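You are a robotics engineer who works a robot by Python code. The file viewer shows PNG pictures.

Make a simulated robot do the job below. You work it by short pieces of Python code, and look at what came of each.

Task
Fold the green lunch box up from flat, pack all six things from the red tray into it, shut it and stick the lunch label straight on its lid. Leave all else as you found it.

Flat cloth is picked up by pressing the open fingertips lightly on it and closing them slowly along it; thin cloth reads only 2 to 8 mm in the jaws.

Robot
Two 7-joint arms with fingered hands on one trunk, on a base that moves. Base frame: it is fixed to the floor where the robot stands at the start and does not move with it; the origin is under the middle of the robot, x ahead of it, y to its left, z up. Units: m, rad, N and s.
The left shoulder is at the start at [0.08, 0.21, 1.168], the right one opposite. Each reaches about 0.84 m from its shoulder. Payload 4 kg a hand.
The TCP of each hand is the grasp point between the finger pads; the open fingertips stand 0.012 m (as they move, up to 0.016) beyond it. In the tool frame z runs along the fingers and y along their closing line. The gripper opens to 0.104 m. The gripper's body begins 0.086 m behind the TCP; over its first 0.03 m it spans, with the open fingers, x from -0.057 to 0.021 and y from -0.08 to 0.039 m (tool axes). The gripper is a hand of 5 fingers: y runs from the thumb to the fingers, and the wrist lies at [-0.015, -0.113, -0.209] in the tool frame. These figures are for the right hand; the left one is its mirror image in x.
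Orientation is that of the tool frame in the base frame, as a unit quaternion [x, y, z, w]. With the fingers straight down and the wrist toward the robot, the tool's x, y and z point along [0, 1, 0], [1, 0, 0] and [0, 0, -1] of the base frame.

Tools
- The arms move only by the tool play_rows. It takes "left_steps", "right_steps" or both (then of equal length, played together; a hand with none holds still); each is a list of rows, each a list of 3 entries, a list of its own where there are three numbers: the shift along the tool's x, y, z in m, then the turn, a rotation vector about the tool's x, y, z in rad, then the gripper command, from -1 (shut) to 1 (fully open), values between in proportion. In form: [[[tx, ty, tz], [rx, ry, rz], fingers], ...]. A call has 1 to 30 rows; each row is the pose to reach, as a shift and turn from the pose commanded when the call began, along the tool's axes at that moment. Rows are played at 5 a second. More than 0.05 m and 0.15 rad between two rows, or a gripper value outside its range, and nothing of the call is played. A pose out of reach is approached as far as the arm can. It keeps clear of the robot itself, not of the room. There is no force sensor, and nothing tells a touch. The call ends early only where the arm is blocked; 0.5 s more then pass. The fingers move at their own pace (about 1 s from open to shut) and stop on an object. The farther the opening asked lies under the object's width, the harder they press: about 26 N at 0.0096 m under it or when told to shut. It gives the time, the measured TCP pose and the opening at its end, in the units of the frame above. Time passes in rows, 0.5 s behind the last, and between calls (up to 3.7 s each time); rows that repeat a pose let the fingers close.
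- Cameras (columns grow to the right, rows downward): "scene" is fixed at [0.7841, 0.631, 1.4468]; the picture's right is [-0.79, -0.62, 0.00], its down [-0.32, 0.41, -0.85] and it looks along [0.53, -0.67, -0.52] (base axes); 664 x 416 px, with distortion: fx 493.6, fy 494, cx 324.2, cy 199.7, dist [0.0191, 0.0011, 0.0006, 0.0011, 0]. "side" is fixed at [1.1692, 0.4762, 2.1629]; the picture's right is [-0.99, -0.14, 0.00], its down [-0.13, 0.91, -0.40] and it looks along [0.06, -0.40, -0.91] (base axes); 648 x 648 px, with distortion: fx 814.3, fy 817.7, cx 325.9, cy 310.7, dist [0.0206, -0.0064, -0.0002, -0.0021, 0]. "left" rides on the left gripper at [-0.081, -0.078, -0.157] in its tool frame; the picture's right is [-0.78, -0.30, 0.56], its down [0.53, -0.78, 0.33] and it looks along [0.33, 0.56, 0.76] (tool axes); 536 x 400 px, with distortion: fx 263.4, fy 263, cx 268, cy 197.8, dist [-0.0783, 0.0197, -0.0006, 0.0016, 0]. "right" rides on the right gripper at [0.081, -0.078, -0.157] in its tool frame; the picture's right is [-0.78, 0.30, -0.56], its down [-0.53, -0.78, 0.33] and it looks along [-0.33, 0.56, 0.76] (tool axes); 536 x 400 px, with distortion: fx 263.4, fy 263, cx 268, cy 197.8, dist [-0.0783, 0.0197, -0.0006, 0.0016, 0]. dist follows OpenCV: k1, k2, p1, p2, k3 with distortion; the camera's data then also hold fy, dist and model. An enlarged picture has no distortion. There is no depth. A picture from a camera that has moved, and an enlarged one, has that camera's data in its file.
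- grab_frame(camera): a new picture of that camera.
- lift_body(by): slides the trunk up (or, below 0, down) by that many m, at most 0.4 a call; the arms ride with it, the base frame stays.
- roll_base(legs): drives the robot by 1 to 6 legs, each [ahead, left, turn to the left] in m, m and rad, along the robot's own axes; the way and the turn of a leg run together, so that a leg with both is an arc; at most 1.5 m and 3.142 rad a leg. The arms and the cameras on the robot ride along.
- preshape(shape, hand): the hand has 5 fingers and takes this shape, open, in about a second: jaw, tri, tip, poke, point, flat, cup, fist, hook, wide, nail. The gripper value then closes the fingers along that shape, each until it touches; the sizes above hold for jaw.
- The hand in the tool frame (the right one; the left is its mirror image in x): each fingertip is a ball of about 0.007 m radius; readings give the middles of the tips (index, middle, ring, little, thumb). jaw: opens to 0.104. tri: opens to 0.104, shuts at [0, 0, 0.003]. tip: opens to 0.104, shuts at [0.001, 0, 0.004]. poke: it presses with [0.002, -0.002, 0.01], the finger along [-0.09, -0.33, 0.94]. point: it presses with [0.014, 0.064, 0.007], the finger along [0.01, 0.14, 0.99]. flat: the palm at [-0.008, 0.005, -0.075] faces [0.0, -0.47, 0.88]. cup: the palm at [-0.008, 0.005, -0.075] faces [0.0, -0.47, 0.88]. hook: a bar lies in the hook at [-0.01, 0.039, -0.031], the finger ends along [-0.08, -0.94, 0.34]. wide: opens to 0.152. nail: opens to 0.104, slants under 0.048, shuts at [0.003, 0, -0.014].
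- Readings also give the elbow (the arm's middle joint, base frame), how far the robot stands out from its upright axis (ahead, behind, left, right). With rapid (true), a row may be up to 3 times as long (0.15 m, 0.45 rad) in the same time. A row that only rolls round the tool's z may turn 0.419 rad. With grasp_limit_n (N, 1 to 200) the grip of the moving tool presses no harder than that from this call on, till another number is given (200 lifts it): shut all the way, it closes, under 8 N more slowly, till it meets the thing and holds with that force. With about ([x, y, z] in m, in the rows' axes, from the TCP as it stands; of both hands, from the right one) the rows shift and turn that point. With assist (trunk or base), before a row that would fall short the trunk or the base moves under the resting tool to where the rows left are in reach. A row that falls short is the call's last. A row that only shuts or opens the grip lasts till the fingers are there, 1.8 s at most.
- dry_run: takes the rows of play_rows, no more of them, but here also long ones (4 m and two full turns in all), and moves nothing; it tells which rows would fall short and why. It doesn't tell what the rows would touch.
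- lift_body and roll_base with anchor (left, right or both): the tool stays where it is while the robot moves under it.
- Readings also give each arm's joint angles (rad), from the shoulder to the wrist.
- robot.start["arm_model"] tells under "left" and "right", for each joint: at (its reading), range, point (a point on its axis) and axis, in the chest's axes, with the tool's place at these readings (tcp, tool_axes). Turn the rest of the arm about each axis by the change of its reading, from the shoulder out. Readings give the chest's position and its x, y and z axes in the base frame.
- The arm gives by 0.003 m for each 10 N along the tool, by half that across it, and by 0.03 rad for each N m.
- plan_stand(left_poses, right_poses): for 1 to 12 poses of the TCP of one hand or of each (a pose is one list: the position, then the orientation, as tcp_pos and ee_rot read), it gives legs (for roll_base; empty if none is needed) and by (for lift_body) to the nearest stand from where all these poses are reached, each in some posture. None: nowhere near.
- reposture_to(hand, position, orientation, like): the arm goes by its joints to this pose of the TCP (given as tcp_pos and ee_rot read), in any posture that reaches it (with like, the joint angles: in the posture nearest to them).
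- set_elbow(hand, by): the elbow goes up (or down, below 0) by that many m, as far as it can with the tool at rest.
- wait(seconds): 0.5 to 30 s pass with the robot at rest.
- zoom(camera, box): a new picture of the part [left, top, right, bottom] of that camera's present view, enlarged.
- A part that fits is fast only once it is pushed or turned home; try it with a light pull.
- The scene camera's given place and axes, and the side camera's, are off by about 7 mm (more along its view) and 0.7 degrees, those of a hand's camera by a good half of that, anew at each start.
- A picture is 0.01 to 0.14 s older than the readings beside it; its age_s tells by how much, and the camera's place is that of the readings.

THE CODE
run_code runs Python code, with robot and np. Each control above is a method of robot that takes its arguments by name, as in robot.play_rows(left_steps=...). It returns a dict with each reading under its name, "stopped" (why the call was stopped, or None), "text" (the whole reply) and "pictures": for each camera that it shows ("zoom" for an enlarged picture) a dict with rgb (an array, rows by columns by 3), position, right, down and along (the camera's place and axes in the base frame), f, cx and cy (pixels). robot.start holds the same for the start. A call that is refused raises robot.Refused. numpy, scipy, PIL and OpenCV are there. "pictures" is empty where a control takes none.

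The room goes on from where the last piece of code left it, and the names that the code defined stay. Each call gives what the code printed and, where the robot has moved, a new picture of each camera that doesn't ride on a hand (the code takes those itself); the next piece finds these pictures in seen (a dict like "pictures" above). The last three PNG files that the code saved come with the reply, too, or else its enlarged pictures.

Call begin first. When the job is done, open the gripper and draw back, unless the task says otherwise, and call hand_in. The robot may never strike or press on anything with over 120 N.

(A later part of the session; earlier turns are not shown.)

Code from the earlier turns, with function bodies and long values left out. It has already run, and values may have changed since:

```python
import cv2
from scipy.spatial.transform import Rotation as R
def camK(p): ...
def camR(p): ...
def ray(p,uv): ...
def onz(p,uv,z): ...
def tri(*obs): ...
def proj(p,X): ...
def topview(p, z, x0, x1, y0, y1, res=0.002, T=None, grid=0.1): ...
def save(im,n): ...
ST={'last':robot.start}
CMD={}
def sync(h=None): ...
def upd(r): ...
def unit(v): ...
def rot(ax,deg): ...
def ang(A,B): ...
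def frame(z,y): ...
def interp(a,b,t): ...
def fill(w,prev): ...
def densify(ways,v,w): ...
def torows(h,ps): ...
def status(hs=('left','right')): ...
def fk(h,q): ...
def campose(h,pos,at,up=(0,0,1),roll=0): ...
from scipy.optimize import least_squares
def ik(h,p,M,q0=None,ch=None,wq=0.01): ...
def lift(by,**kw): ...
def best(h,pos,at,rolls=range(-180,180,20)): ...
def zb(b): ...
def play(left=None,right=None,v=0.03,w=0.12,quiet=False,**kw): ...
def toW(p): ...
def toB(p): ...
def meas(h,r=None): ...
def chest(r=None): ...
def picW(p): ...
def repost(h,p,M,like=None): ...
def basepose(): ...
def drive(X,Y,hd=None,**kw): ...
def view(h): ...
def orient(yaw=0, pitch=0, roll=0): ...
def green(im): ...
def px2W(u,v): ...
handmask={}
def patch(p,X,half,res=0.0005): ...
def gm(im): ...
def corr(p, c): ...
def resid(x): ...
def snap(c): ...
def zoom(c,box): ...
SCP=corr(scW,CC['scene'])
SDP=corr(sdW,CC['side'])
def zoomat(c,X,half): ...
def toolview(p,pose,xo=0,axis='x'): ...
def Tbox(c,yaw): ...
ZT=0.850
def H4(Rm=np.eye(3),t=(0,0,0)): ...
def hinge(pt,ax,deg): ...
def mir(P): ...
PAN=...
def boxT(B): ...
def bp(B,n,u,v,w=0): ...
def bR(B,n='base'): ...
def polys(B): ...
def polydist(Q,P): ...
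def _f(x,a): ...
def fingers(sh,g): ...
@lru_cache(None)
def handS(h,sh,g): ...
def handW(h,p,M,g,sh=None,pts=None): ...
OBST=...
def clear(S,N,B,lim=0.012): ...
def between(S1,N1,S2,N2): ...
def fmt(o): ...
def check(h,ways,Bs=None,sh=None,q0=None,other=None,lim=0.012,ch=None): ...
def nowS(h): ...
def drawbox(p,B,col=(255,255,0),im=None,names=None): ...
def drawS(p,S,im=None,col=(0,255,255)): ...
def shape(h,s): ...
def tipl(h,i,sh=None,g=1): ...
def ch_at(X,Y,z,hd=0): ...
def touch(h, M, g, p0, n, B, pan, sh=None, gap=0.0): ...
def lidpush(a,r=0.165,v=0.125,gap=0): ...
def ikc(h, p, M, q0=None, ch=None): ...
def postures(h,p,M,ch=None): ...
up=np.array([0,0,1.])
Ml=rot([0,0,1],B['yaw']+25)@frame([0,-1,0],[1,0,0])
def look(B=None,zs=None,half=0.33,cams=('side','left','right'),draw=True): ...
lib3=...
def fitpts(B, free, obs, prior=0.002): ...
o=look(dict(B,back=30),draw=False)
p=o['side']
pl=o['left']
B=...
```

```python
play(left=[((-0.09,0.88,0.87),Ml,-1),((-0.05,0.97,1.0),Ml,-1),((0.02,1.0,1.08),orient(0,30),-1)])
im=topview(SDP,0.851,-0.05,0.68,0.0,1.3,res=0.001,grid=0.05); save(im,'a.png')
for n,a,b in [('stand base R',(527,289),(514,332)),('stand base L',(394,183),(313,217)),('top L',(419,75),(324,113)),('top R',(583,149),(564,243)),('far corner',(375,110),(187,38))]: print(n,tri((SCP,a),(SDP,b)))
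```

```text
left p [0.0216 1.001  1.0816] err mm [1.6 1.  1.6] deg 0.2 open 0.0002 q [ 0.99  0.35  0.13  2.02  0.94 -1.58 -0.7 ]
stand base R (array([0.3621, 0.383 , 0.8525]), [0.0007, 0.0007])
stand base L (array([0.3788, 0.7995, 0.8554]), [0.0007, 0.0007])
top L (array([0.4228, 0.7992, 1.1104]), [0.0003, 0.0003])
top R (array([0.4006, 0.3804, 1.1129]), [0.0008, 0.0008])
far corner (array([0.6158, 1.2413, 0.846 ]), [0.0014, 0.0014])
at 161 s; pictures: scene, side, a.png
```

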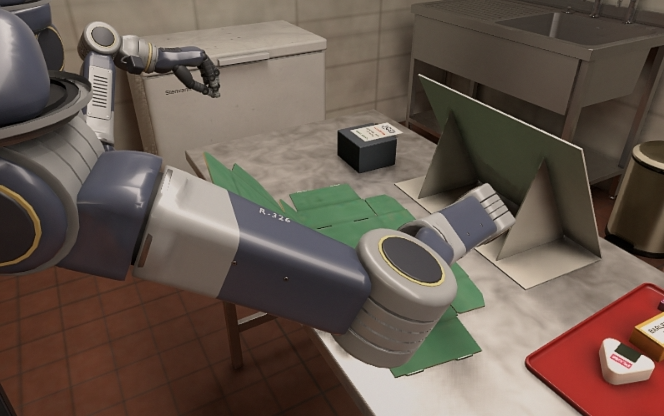

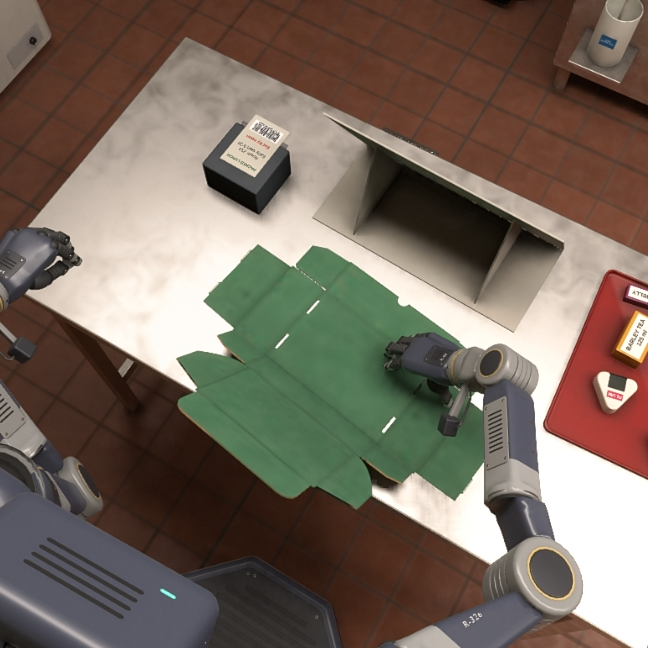

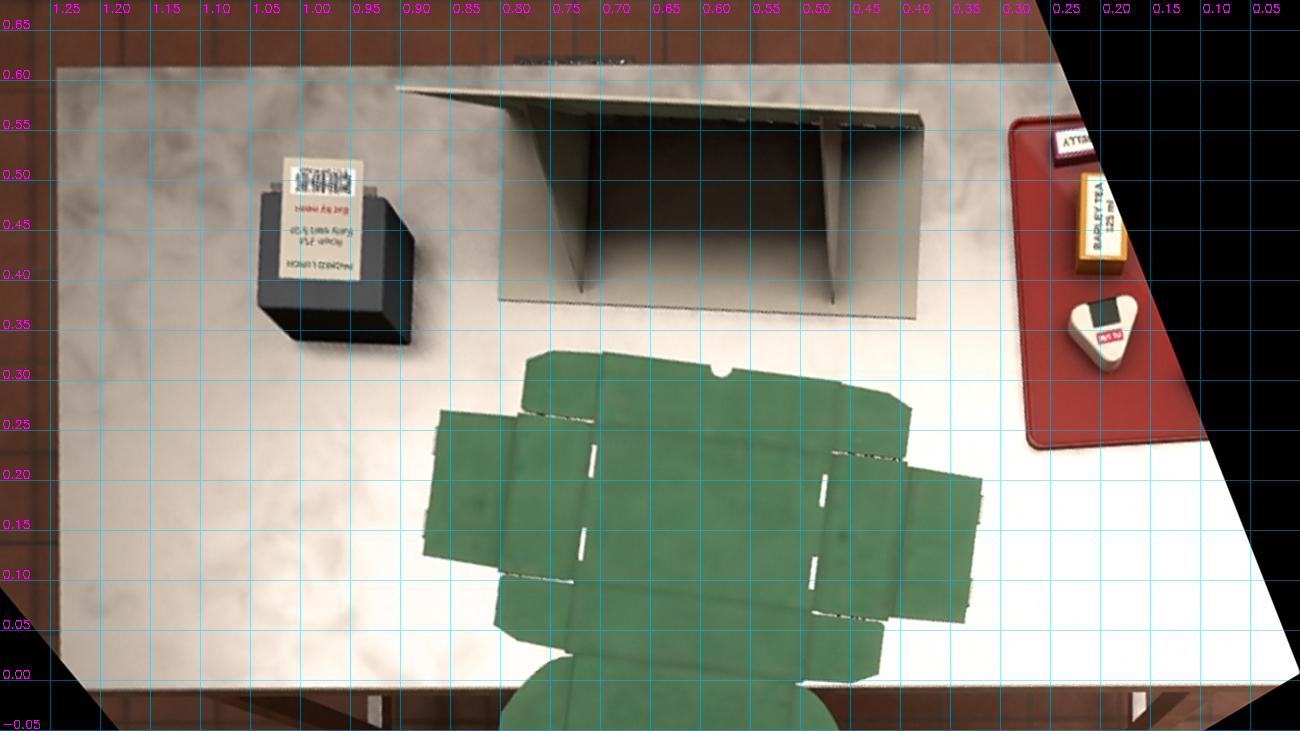

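```python
OBST.update({'table':((-0.007,0.617),(0,1.243),(0.81,ZT)),'stand':((0.36,0.57),(0.378,0.803),(0.85,0.856)),'stand2':((0.395,0.57),(0.378,0.803),(0.85,1.115)),'disp':((0.335,0.47),(0.886,1.01),(0.85,0.925)),'tray':((0.23,0.565),(0.0,0.29),(0.85,0.865))})
def resync(h,n=3):
    # hand in free air: take the mean reading as the commanded pose
    ps=[];Ms=[]
    for i in range(n):
        upd(robot.wait(seconds=0.5)); 
        for k in ([h] if isinstance(h,str) else h): pass
        ps.append({k:meas(k) for k in ('left','right')})
    for k in ([h] if isinstance(h,str) else h):
        CMD[k][0]=np.mean([p[k][0] for p in ps],0); CMD[k][1]=R.from_matrix([p[k][1] for p in ps]).mean().as_matrix()
play(right=[(CMD['right'][0]+up*0.03,None)],v=0.015)
TILT=rot([1,0,0],-0.8)
Mh=orient(B['yaw']+90)@TILT; ph=bp(B,'base',0.02,0.012,0.012)
def carry(B0,B1,pose):
    D=boxT(B1)['base']@np.linalg.inv(boxT(B0)['base']); return (D[:3,:3]@pose[0]+D[:3,3],D[:3,:3]@pose[1])
Bp=[dict(B,x=x_,y=y_,yaw=w_) for x_,y_,w_ in [(0.135,0.6,-22),(0.10,0.61,-44),(0.075,0.62,-62),(0.068,0.63,-90)]]
check('right',[(ph,Mh,1)]+[carry(B,b,(ph,Mh)) for b in Bp],[B]+Bp,lim=0.03)
play(right=[(ph+up*0.025,Mh,1)]); resync('right'); play(right=[(ph+up*0.004,Mh,1)]); play(right=[(ph-up*0.0025,Mh,1)]*2,v=0.004)
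```

```text
right p [0.1892 0.4836 0.8876] err mm [ 0.1  0.6 -1.4] deg 0.2 open 0.1027 q [ 0.4   1.22 -1.58  0.84  1.93 -1.05 -1.25]
0 [0.189 0.608 0.864] q [ 0.09  1.18 -1.57  0.68  1.92 -0.86 -1.08]  base:middle2+2 front:ring2+28 table:middle2+4 
1 [0.158 0.604 0.864] q [ 0.25  1.21 -1.76  1.04  1.68 -0.63 -0.53]  base:middle2+2 front:ring2+28 table:middle2+4 
2 [0.123 0.605 0.864] q [ 0.35  1.02 -1.64  1.35  0.81 -0.77  0.38]  base:middle2+2 front:ring2+28 table:middle2+4 
3 [0.095 0.608 0.864] q [ 0.33  0.88 -1.59  1.49  0.4  -1.03  0.86]  base:middle2+2 front:ring2+28 table:middle2+4 
4 [0.08  0.61  0.864] q [ 0.13  0.8  -1.48  1.47  0.16 -1.41  1.37]  base:middle2+2 front:ring2+28 table:middle2+4 
right p [0.1898 0.6076 0.889 ] err mm [0.9 0.1 0. ] deg 0.4 open 0.1034 q [ 0.13  1.22 -1.58  0.78  1.9  -0.87 -1.  ]
right p [0.1891 0.6072 0.8684] err mm [ 0.2 -0.4  0.4] deg 0.4 open 0.1034 q [ 0.1   1.19 -1.57  0.71  1.89 -0.87 -1.05]
right p [0.1895 0.6066 0.8622] err mm [ 0.5 -1.   0.7] deg 0.2 open 0.1028 q [ 0.1   1.17 -1.56  0.7   1.9  -0.86 -1.07]
at 167 s; pictures: scene, side
```

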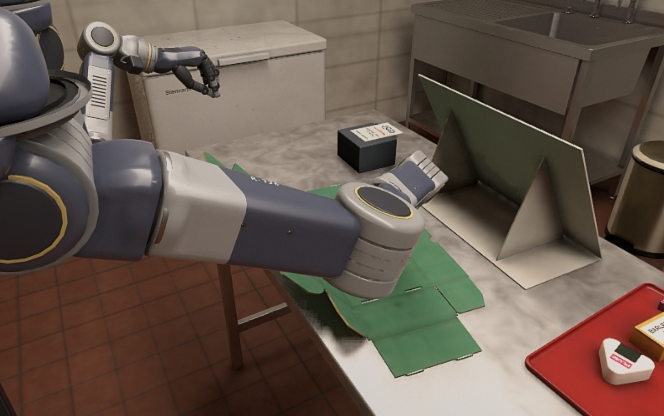

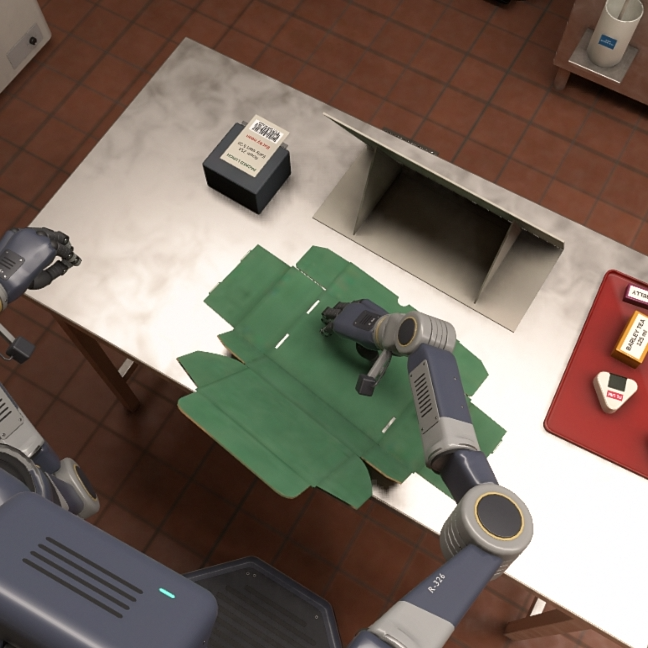

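```python
hold=(ph-up*0.004,Mh)
play(right=[hold],v=0.004)
play(right=[carry(B,b,hold) for b in Bp[:2]],v=0.01,w=0.06)
o=look(Bp[1])
```

```text
right p [0.1896 0.6076 0.8631] err mm [0.6 0.1 3.1] deg 0.5 open 0.1029 q [ 0.09  1.17 -1.55  0.69  1.9  -0.87 -1.08]
right p [0.1266 0.6057 0.8631] err mm [3.9 0.9 3.1] deg 0.7 open 0.0957 q [ 0.28  1.29 -1.96  1.35  0.91 -0.55  0.68]
at 171 s; pictures: scene, side, a.png, b.png
```

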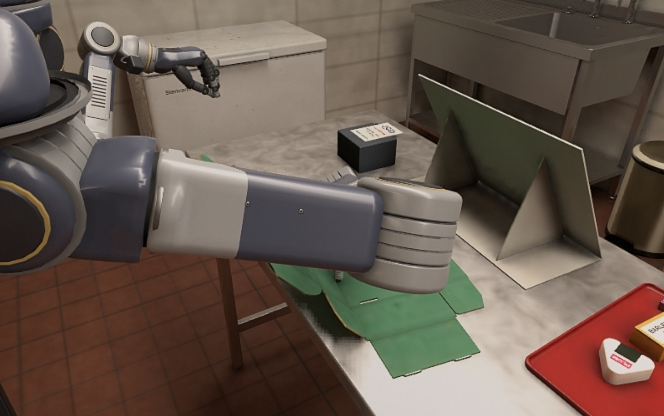

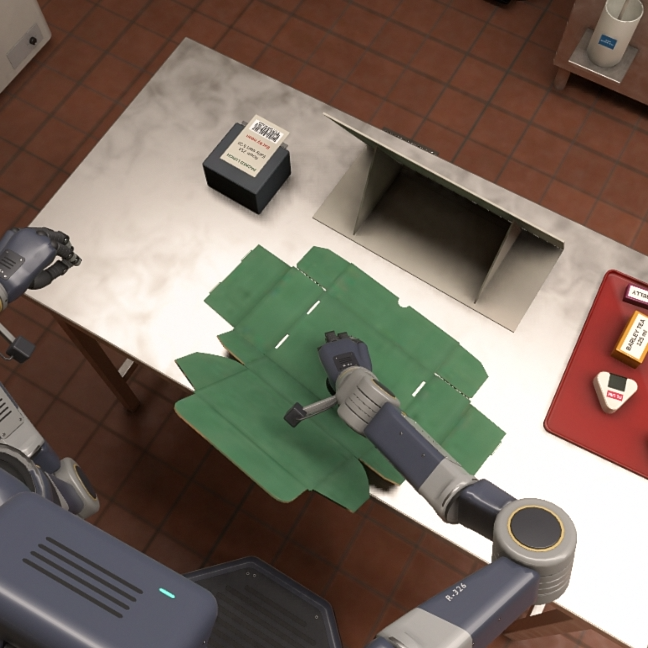

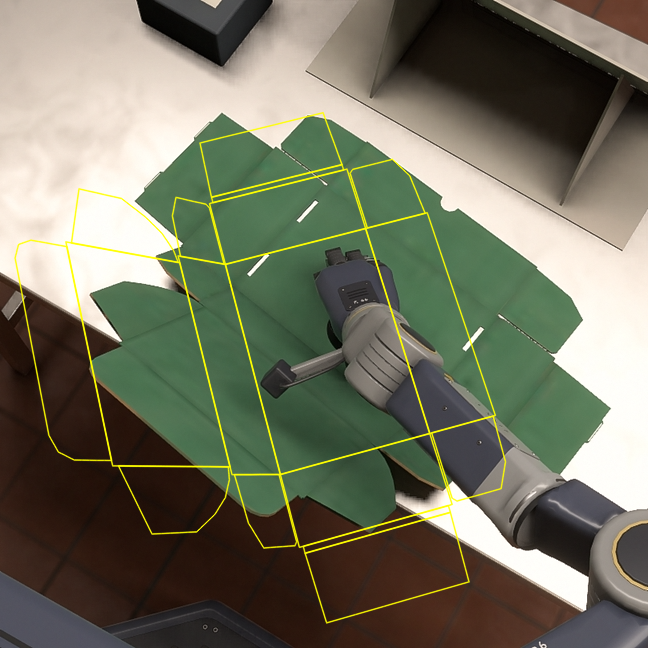

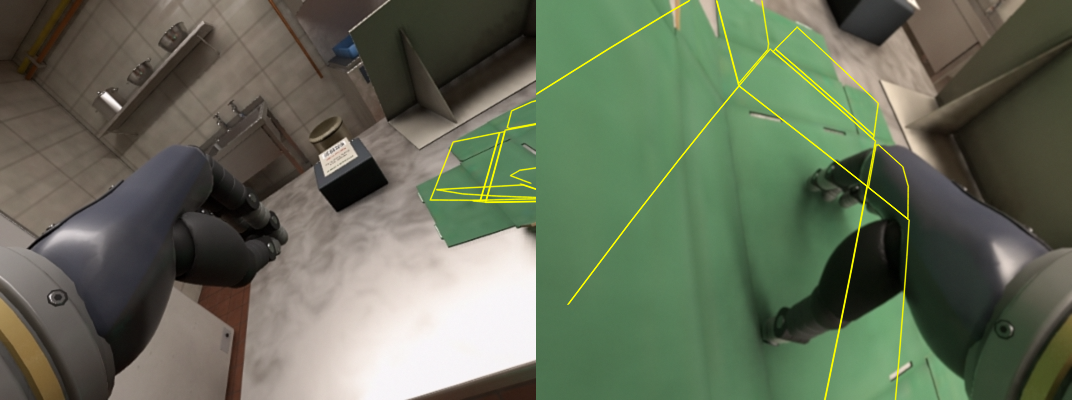

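```python
h2=(ph+up*0.012,Mh)
play(right=[carry(B,Bp[1],h2),carry(B,Bp[0],h2),h2],v=0.015,w=0.08)
Mr=orient(B['yaw']+90)@TILT; pr_=bp(B,'base',0.01,-0.228,0.012)
play(right=[(pr_+up*0.02,Mr,0)])
o=look(B)
def lidpush2(Bq,M,r,v,g=-1,pan=('lid','wingP','back','tuck'),gap=0):
    k='lid' if r>0.0725 else 'back'; n=bR(Bq,k)[:,2]
    return touch('left',M,g,bp(Bq,k,-0.08-r,v,-0.1),n,Bq,list(pan),gap=gap)
SR=handW('right',pr_,Mr,0,None,ik('right',pr_,Mr)[3])
sts=[(50,0),(55,12),(70,20),(90,22),(110,22),(125,22),(135,22)]
Bs=[dict(B,back=a,lid=l) for a,l in sts]
def Mleft(a): return rot([0,0,1],B['yaw'])@rot([0,1,0],np.interp(a,[50,90,160],[0,0,55]))@rot([0,0,1],35)@frame([0,-1,0],[1,0,0])
ways=[(lidpush2(b,Mleft(b['back']+b['lid']),0.18,0.04),Mleft(b['back']+b['lid']),-1) for b in Bs]
check('left',ways,Bs,q0=np.array([0.79,-0.38,0.08,1.76,1.62,-1.49,-0.19]),other=SR,lim=0.015)
for b in Bs: print(fmt(clear(*SR,b,0.03)))
```

```text
right p [0.1903 0.6066 0.8751] err mm [ 1.4 -0.9 -0.9] deg 0.6 open 0.0986 q [ 0.1   1.23 -1.63  0.73  1.96 -0.86 -1.04]
right p [0.1408 0.3742 0.884 ] err mm [-0.5  2.1  0. ] deg 0.5 open 0.0511 q [ 0.8   1.22 -1.7   1.12  1.94 -1.04 -1.29]
0 [-0.036  0.672  0.976] q [ 0.86 -0.67 -0.13  1.89  1.61 -1.22 -0.36]  lid:index1-0 wingP:index0+14 ('upper', 'upper', 253)
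1 [-0.007  0.667  1.002] q [ 0.86 -0.62 -0.24  1.95  1.54 -1.12 -0.24]  lid:index1+0 ('upper', 'upper', 262)
2 [0.047 0.658 1.028] q [ 0.86 -0.45 -0.43  1.95  1.42 -0.93 -0.05]  lid:middle1+0 ('ring2', 'index0', 259)
3 [0.113 0.648 1.033] q [ 0.78 -0.1  -0.66  1.97  0.77 -0.87  0.84]  lid:middle1+0 ('ring2', 'index0', 240)
4 [0.172 0.639 1.017] q [ 0.57  0.3  -0.66  1.78  0.57 -1.05  1.38]  lid:ring1-0 ('ring2', 'middle0', 223)
5 [0.21  0.633 0.992] q [ 0.45  0.53 -0.64  1.55  0.6  -1.17  1.54]  lid:ring1+0 ('thumb2', 'middle0', 212)
6 [0.232 0.629 0.971] q [ 0.37  0.66 -0.63  1.36  0.64 -1.22  1.58]  lid:ring1+0 ('thumb2', 'middle0', 207)
outN:index2+2 strN:index2+2 innN:thumb2+2 table:index2+4
outN:index2+2 strN:index2+2 innN:thumb2+2 table:index2+4
outN:index2+2 strN:index2+2 innN:thumb2+2 table:index2+4
outN:index2+2 strN:index2+2 innN:thumb2+2 table:index2+4
wingN:palm+25 outN:index2+2 strN:index2+2 innN:thumb2+2 table:index2+4
wingN:middle0+11 outN:index2+2 strN:index2+2 innN:thumb2+2 table:index2+4
beN:index0+28 wingN:ring0+6 outN:index2+2 strN:index2+2 innN:thumb2+2 table:index2+4
at 179 s; pictures: scene, side, a.png, b.png
```

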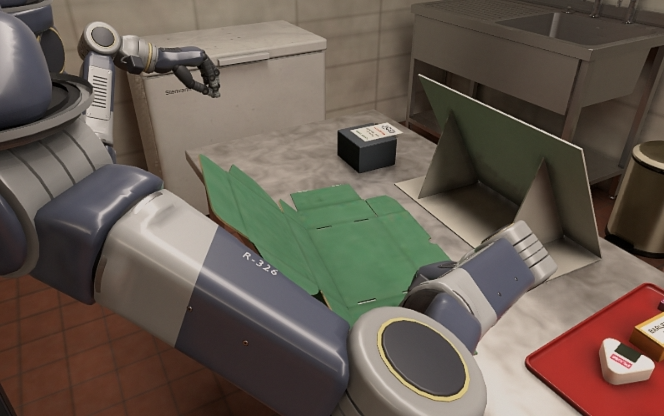

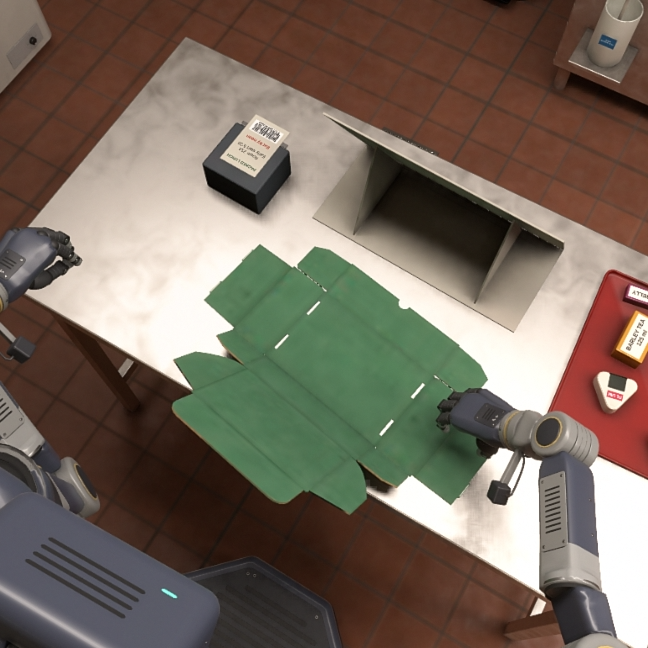

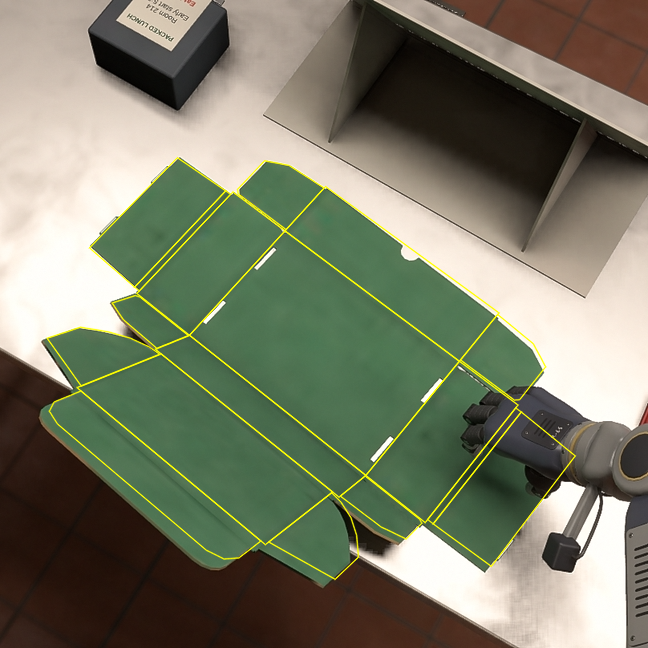

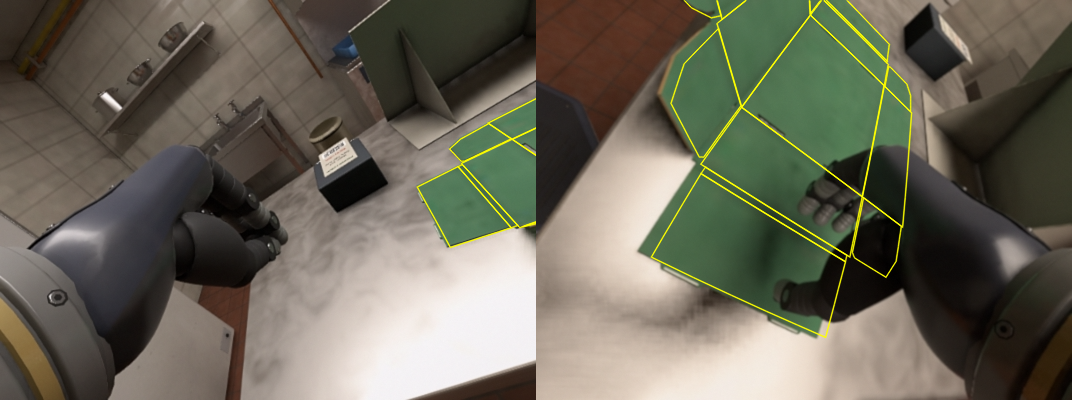

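```python
upd(robot.wait(seconds=1.0))
o=look(B,cams=('side','scene','right','left'),draw=False)
```

```text
at 180 s; pictures: scene, side, a.png, b.png, c.png
```

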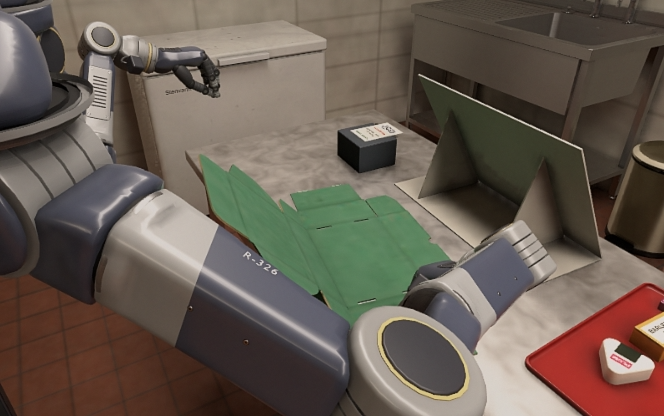

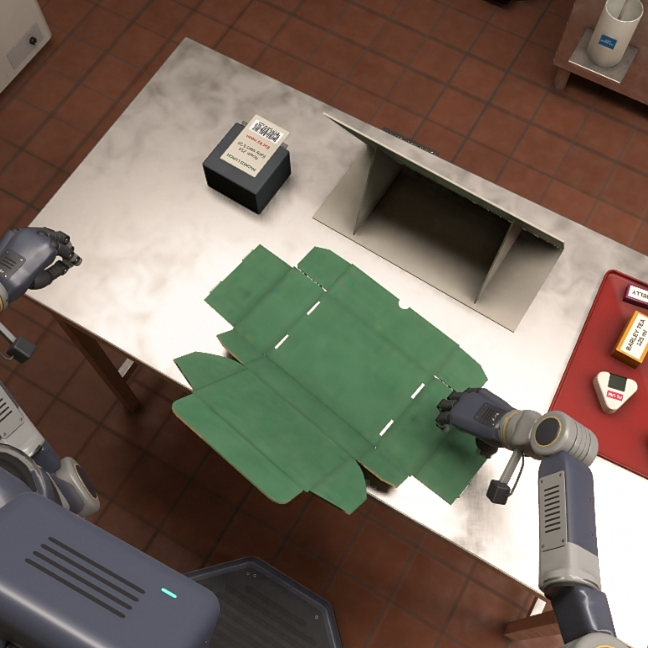

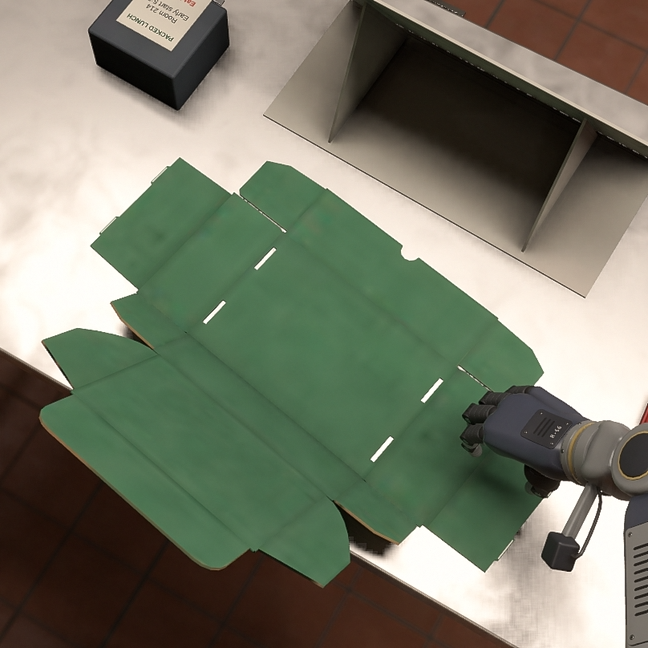

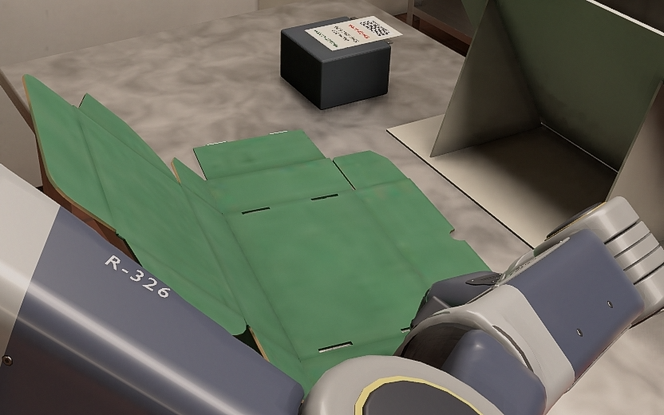

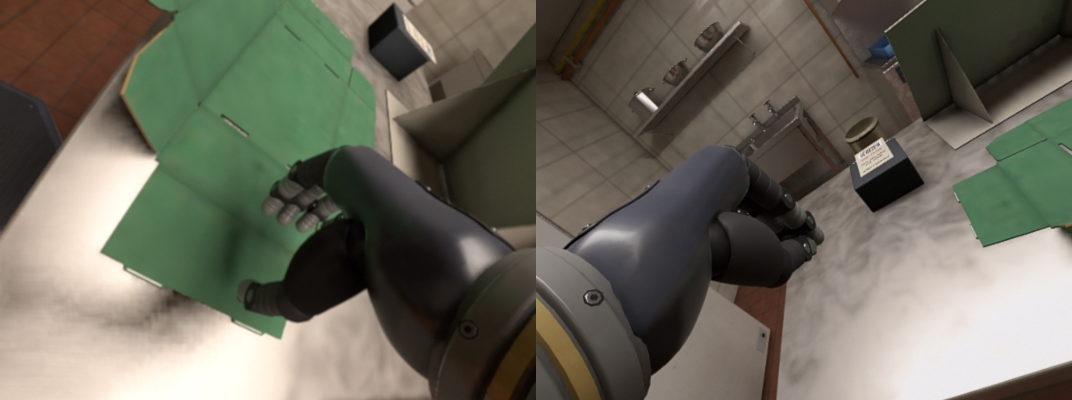

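```python
lib4=r'''
from scipy.ndimage import map_coordinates
def greenness(im):
    f=cv2.GaussianBlur(im.astype(np.float32),(0,0),0.8); return np.minimum((f[...,1]-f[...,0])/(f[...,1]+f[...,0]+8),(f[...,1]-f[...,2])/(f[...,1]+f[...,2]+8)+0.04)
EDG=[]
for n,(par,pt,ax,P) in PAN.items():
    P=np.array(P)
    for i in range(len(P)):
        a,b=P[i],P[(i+1)%len(P)]; L=np.linalg.norm(b-a); k=max(1,int(L/0.008))
        for t in (np.arange(k)+0.5)/k:
            q=a+(b-a)*t
            if n=='front' and abs(q[1])<0.014 and q[0]>0.15: continue
            if n[:3]=='inn' and abs(q[1])>0.272 and 0.022<abs(q[0])<0.062: continue
            EDG.append((n,np.r_[q,-0.001,1],np.r_[q+(b-a)/L*0.002,-0.001,1]))
EN=np.array([e[0] for e in EDG]); EA=np.array([e[1] for e in EDG]); EB=np.array([e[2] for e in EDG])
def edgepts(B,A=EA,N=EN):
    T=boxT(B); out=np.zeros((len(A),3))
    for n in PAN: m=N==n; out[m]=(A[m]@T[n].T)[:,:3]
    return out
def sproj(p,X):
    c=(X-p['position'])@camR(p).T; ok=(c[:,2]>0.03)&(np.hypot(c[:,0],c[:,1])<1.45*c[:,2]); return proj(p,X),ok
def boxmask(p,B):
    m=np.zeros(p['rgb'].shape[:2],np.uint8)
    for n,P in polys(B).items():
        Pd=np.concatenate([np.linspace(P[i],P[(i+1)%len(P)],8) for i in range(len(P))]); uv,ok=sproj(p,Pd)
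        if ok.sum()>2: cv2.fillPoly(m,[np.round(uv[ok]*8).astype(np.int32)],255,cv2.LINE_8,3)
    return m
def robmask(p):
    m=np.zeros(p['rgb'].shape[:2],np.uint8)
    for h in('left','right'):
        S,N=nowS(h)
        if p.get('cam')==h: S=S[~np.isin(N,['cam','stalk','wrist','fore','elbow','upper'])]
        uv,ok=sproj(p,S[:,:3]); d=(S[:,:3]-p['position'])@p['along']
        for a,r,dd in zip(uv[ok],S[ok,3],d[ok]): cv2.circle(m,tuple(np.round(a).astype(int)),int((r*1.1+0.003)*p['f']/dd)+2,255,-1)
    if p.get('cam') in handmask and p['f']<270: m[240:,:120]|=(p['cam']=='left')*np.uint8(255); m[240:,-120:]|=(p['cam']=='right')*np.uint8(255)
    return m
def autofit(B,free,pics,obs=(),ranges=(24,16,10,6,4),prior=0.3,quiet=False):
    pics=list(pics.values()) if isinstance(pics,dict) else pics
    for p in pics:
        if 'G' not in p: p['G']=greenness(p['rgb'])
        if 'RM' not in p: p['RM']=robmask(p)
    sc_=np.array([0.01 if k in('x','y','dz') else 5. for k in free]); b0=np.array([B.get(k,0) for k in free],float); x=np.zeros(len(free))
    mk=lambda x:dict(B,**{k:float(v) for k,v in zip(free,b0+x*sc_)})
    for rg in ranges:
        Bq=mk(x); Xa=edgepts(Bq); Xb=edgepts(Bq,EB); Cs=[]
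        for p in pics:
            H,Wd=p['G'].shape; ua,ok=sproj(p,Xa); ub,_=sproj(p,Xb); t=ub-ua; t/=np.linalg.norm(t,axis=1)[:,None]+1e-9; n=np.c_[-t[:,1],t[:,0]]
            m=boxmask(p,Bq); smp=lambda im,uv,o=0:map_coordinates(im,[uv[...,1],uv[...,0]],order=o,mode='nearest')
            ok&=(ua[:,0]>4)&(ua[:,0]<Wd-4)&(ua[:,1]>4)&(ua[:,1]<H-4); ua=np.where(ok[:,None],ua,5)
            i1=smp(m,ua+n*3)>0; i2=smp(m,ua-n*3)>0; ok&=i1!=i2; n[i1]*=-1; ok&=(smp(m,ua+n*7)==0)
            s=np.arange(-rg-3,rg+3.1,0.5); L=ua[:,None]+n[:,None]*s[None,:,None]; g=np.clip(smp(p['G'],L,1)/0.16,0,1); rm=smp(p['RM'],L)>0
            ker=np.r_[np.ones(6),-np.ones(6)]/6; sco=np.array([np.correlate(r,ker,'valid') for r in g]); ss=(s[5:-6]+s[6:-5])/2
            sco[np.array([np.correlate(r.astype(float),np.ones(12),'valid') for r in rm])>0]=0
            j=(sco-0.15*np.abs(ss)/rg).argmax(1); ok&=sco[np.arange(len(j)),j]>0.45
            Cs.append((p,np.where(ok)[0],(ua+n*ss[j][:,None])[ok],n[ok]))
        def f(x):
            Bq=mk(x); X=edgepts(Bq); T=boxT(Bq)
            return np.concatenate([((proj(p,X[i])-tg)*n).sum(1) for p,i,tg,n in Cs if len(i)]+[3*(proj(p,(T[n]@[u,v,0,1])[:3])[0]-np.array(px)) for p,n,u,v,px in obs]+[x*prior])
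        s=least_squares(f,x,loss='soft_l1',f_scale=max(1,rg/8),max_nfev=12,diff_step=None); x=s.x
    Bq=mk(x); sd_=np.sqrt(np.diag(np.linalg.inv(s.jac.T@s.jac)))*sc_
    if not quiet: print(' '.join(f"{k}={Bq[k]:.4f}" if k in('x','y','dz') else f"{k}={Bq[k]:.1f}({e:.1f})" for k,e in zip(free,sd_)),'| n',[len(c[1]) for c in Cs],'med',round(float(np.median(np.abs(s.fun))),2))
    return Bq
def show(o,B=None):
    ims={cn:(drawbox(p,B) if B else p['rgb']) for cn,p in o.items()}
    big=[ims[c] for c in ims if c in('side','scene')]; sm=[ims[c] for c in ims if c in('left','right')]
    for im,n in zip(big+([np.hstack(sm)] if sm else []),['a.png','b.png','c.png']): save(im,n)
def grab(B=None,zs=None,half=0.33,cams=('side','scene','left','right')):
    c=np.array([B['x'],B['y'],0.92]) if zs is None else np.array(zs)
    o={cn:(zoomat(cn,c,half) if cn in('side','scene') else snap(cn)) for cn in cams}
    for p in o.values(): p['RM']=robmask(p)
    return o
'''
exec(lib4)
import time; t=time.time()
B=autofit(B,['x','y','yaw','back','lid','wingP','wingN','tuck'],o); print(time.time()-t); show(o,B)
```

```text
x=0.1648 y=0.5992 yaw=-10.2(0.0) back=50.5(0.2) lid=-2.6(0.3) wingP=0.9(0.4) wingN=0.6(0.6) tuck=2.1(0.5) | n [204, 107, 74, 58] med 0.27
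1.7655463218688965
at 180 s; pictures: a.png, b.png, c.png
```

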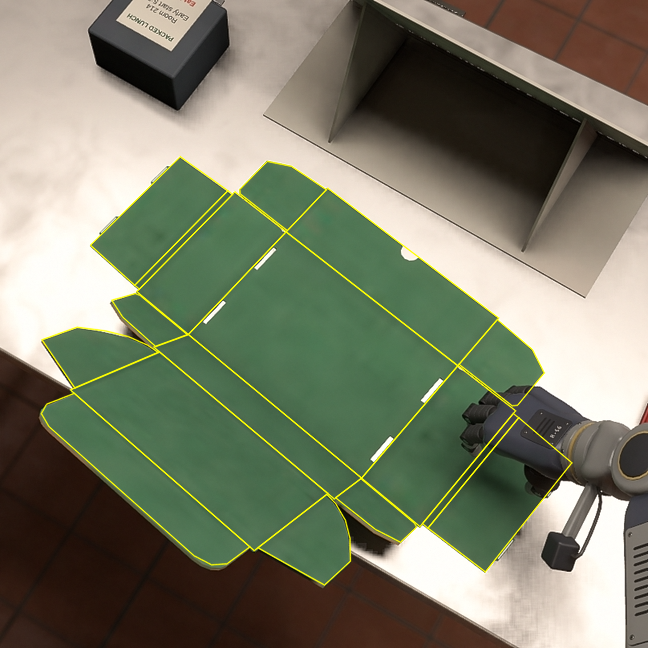

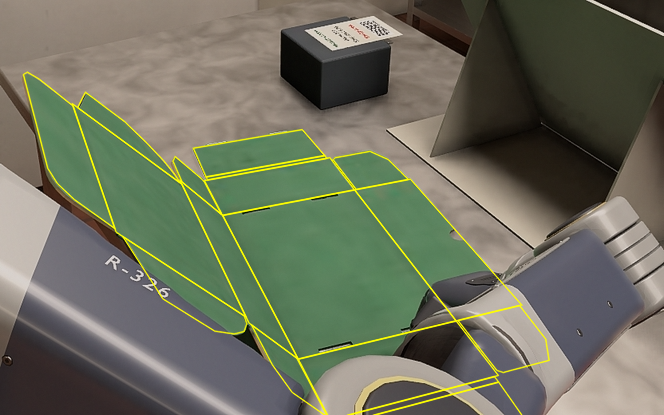

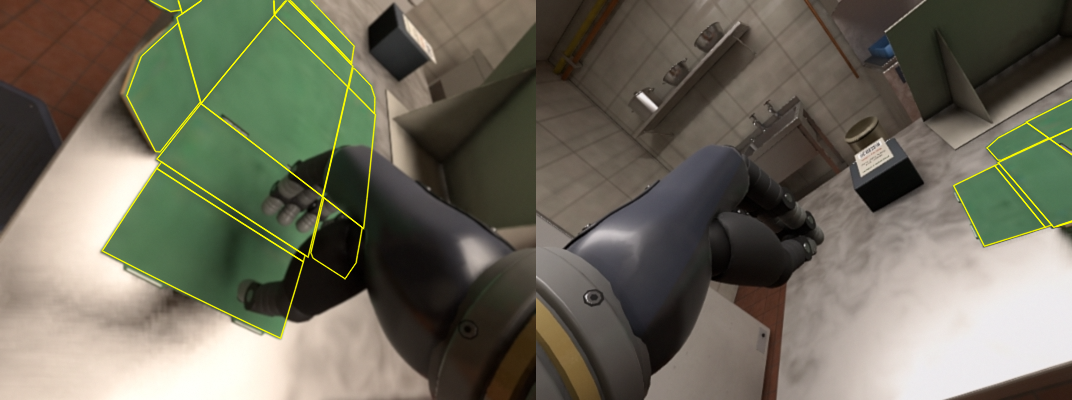

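```python
for k in ('lid','wingP','wingN','tuck'): B[k]=0
Mr=orient(B['yaw']+90)@TILT; pr_=bp(B,'base',0.0,-0.228,0.012)
play(right=[(pr_+up*0.01,Mr,0),(pr_-up*0.006,Mr,0)],v=0.006)
def lw(a,l,gap=0,r=0.18,v=0.03):
    b=dict(B,back=a,lid=l); M=Mleft(a+l); return (lidpush2(b,M,r,v,gap=gap),M,-1)
w0=lw(50,0,gap=0.02)
ways=[((-0.08,0.95,1.0),w0[1],-1),((-0.09,0.85,0.96),w0[1],-1),((-0.075,0.76,0.96),w0[1],-1),w0]
check('left',ways,B,lim=0.03)
play(left=ways,v=0.025)
if ST['ok']:
    play(left=[lw(50,0),lw(58,5),lw(70,13),lw(80,18),lw(90,22)],v=0.012); status(['right'])
    o=grab(B); B1=autofit(dict(B,back=88,lid=20,pitch=2),['x','y','yaw','back','lid','pitch','roll'],o); show(o,B1)
```

```text
right p [0.125  0.3761 0.8648] err mm [0.7 1.3 6.8] deg 0.5 open 0.052 q [ 0.84  1.18 -1.74  1.17  1.91 -0.98 -1.27]
0 [-0.08  0.95  1.  ] q [ 1.21  0.16  0.28  1.41  1.52 -1.98 -0.01]   
1 [-0.09  0.85  0.96] q [ 1.18 -0.18  0.21  1.58  1.55 -1.88 -0.18]   
2 [-0.075  0.76   0.96 ] q [ 1.18 -0.47  0.04  1.76  1.55 -1.7  -0.28]   
3 [-0.053  0.669  0.964] q [ 1.18 -0.72 -0.17  1.85  1.48 -1.5  -0.43]  lid:index1+22 
left p [-0.053   0.6686  0.964 ] err mm [ 0.4 -0.4  0.5] deg 0.4 open 0.0002 q [ 1.19 -0.71 -0.17  1.85  1.48 -1.51 -0.43]
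left p [0.1097 0.6405 1.0333] err mm [0.4 0.8 0.2] deg 0.3 open 0.0002 q [ 1.46 -0.29 -1.19  1.96  0.76 -1.03  0.62]
right p [0.1263 0.376  0.8656] err mm [2.  1.2 7.6] deg 0.5 open 0.0522 q [ 0.84  1.17 -1.74  1.17  1.91 -0.98 -1.27]
x=0.1681 y=0.5993 yaw=-10.8(0.0) back=89.2(0.2) lid=15.5(0.2) pitch=1.2(0.1) roll=0.2(0.1) | n [118, 138, 95, 179] med 0.72
at 191 s; pictures: scene, side, a.png, b.png, c.png
```

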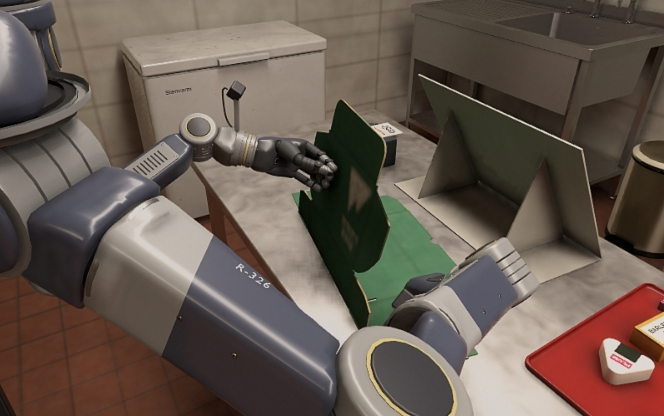

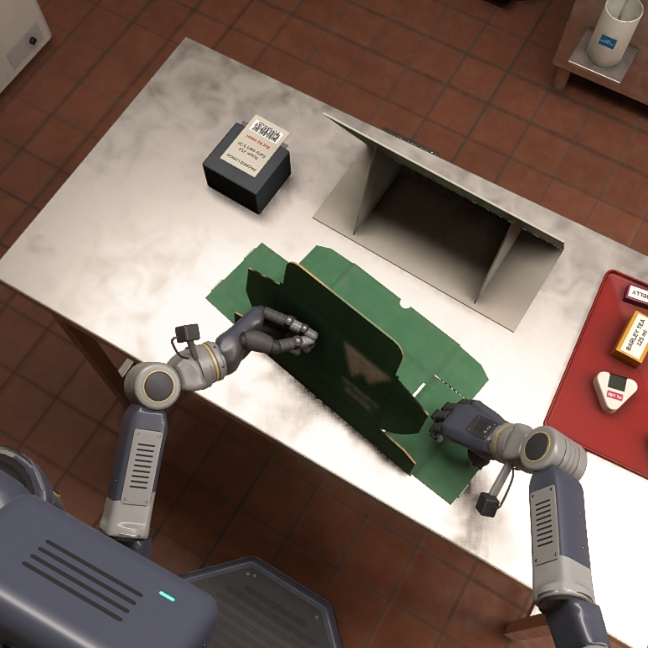

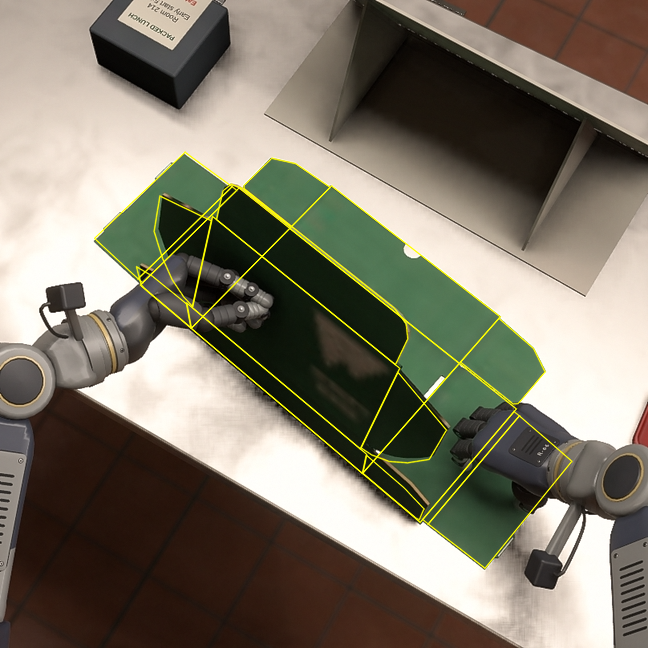

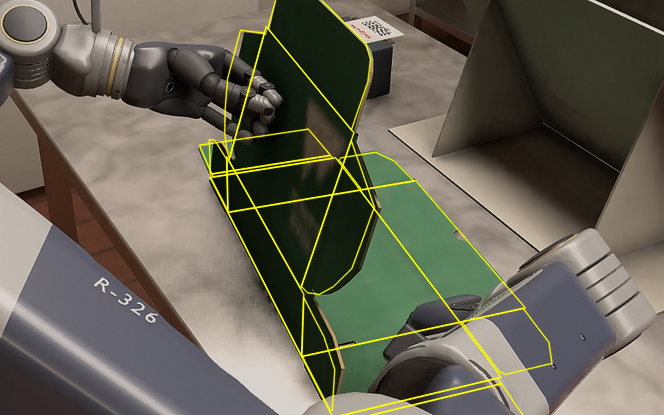

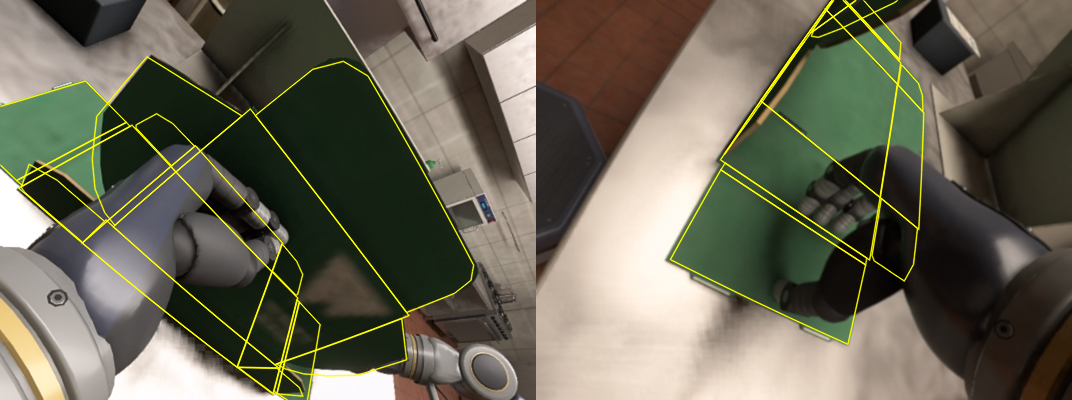

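```python
B.update(x=0.167,y=0.5993,yaw=-10.7)
play(left=[lw(a,22) for a in (100,110,120,129)],v=0.012); status(['right'])
o1=grab(B); B1=autofit(dict(B,back=128,lid=17,pitch=1),['x','y','yaw','back','lid','pitch','roll'],o1)
play(left=[lw(120,18),lw(105,10),lw(90,4),lw(75,0),lw(68,0)],v=0.015)
o=grab(B); B=autofit(dict(B,back=86,lid=2),['x','y','yaw','back','lid'],o,ranges=(40,30,20,10,6,4)); show(o,B); save(drawbox(o1['scene'],B1),'c.png')
```

```text
left p [0.2184 0.6224 0.9847] err mm [0.1 2.3 0.6] deg 0.1 open 0.0002 q [ 0.64  0.75 -1.07  1.47  0.79 -1.04  1.73]
right p [0.1262 0.3761 0.8654] err mm [1.9 1.4 7.4] deg 0.4 open 0.0523 q [ 0.84  1.17 -1.74  1.17  1.91 -0.98 -1.27]
x=0.1692 y=0.5990 yaw=-11.1(0.0) back=133.0(0.5) lid=9.8(0.6) pitch=0.7(0.1) roll=0.1(0.1) | n [160, 134, 109, 134] med 0.26
left p [0.0096 0.6597 1.012 ] err mm [0.6 0.  0.8] deg 0.1 open 0.0002 q [ 1.2  -0.64 -0.44  1.95  1.37 -1.29 -0.21]
x=0.1696 y=0.5982 yaw=-11.0(0.0) back=90.4(0.1) lid=-0.1(0.2) | n [161, 158, 133, 211] med 0.75
at 199 s; pictures: scene, side, a.png, b.png, c.png
```

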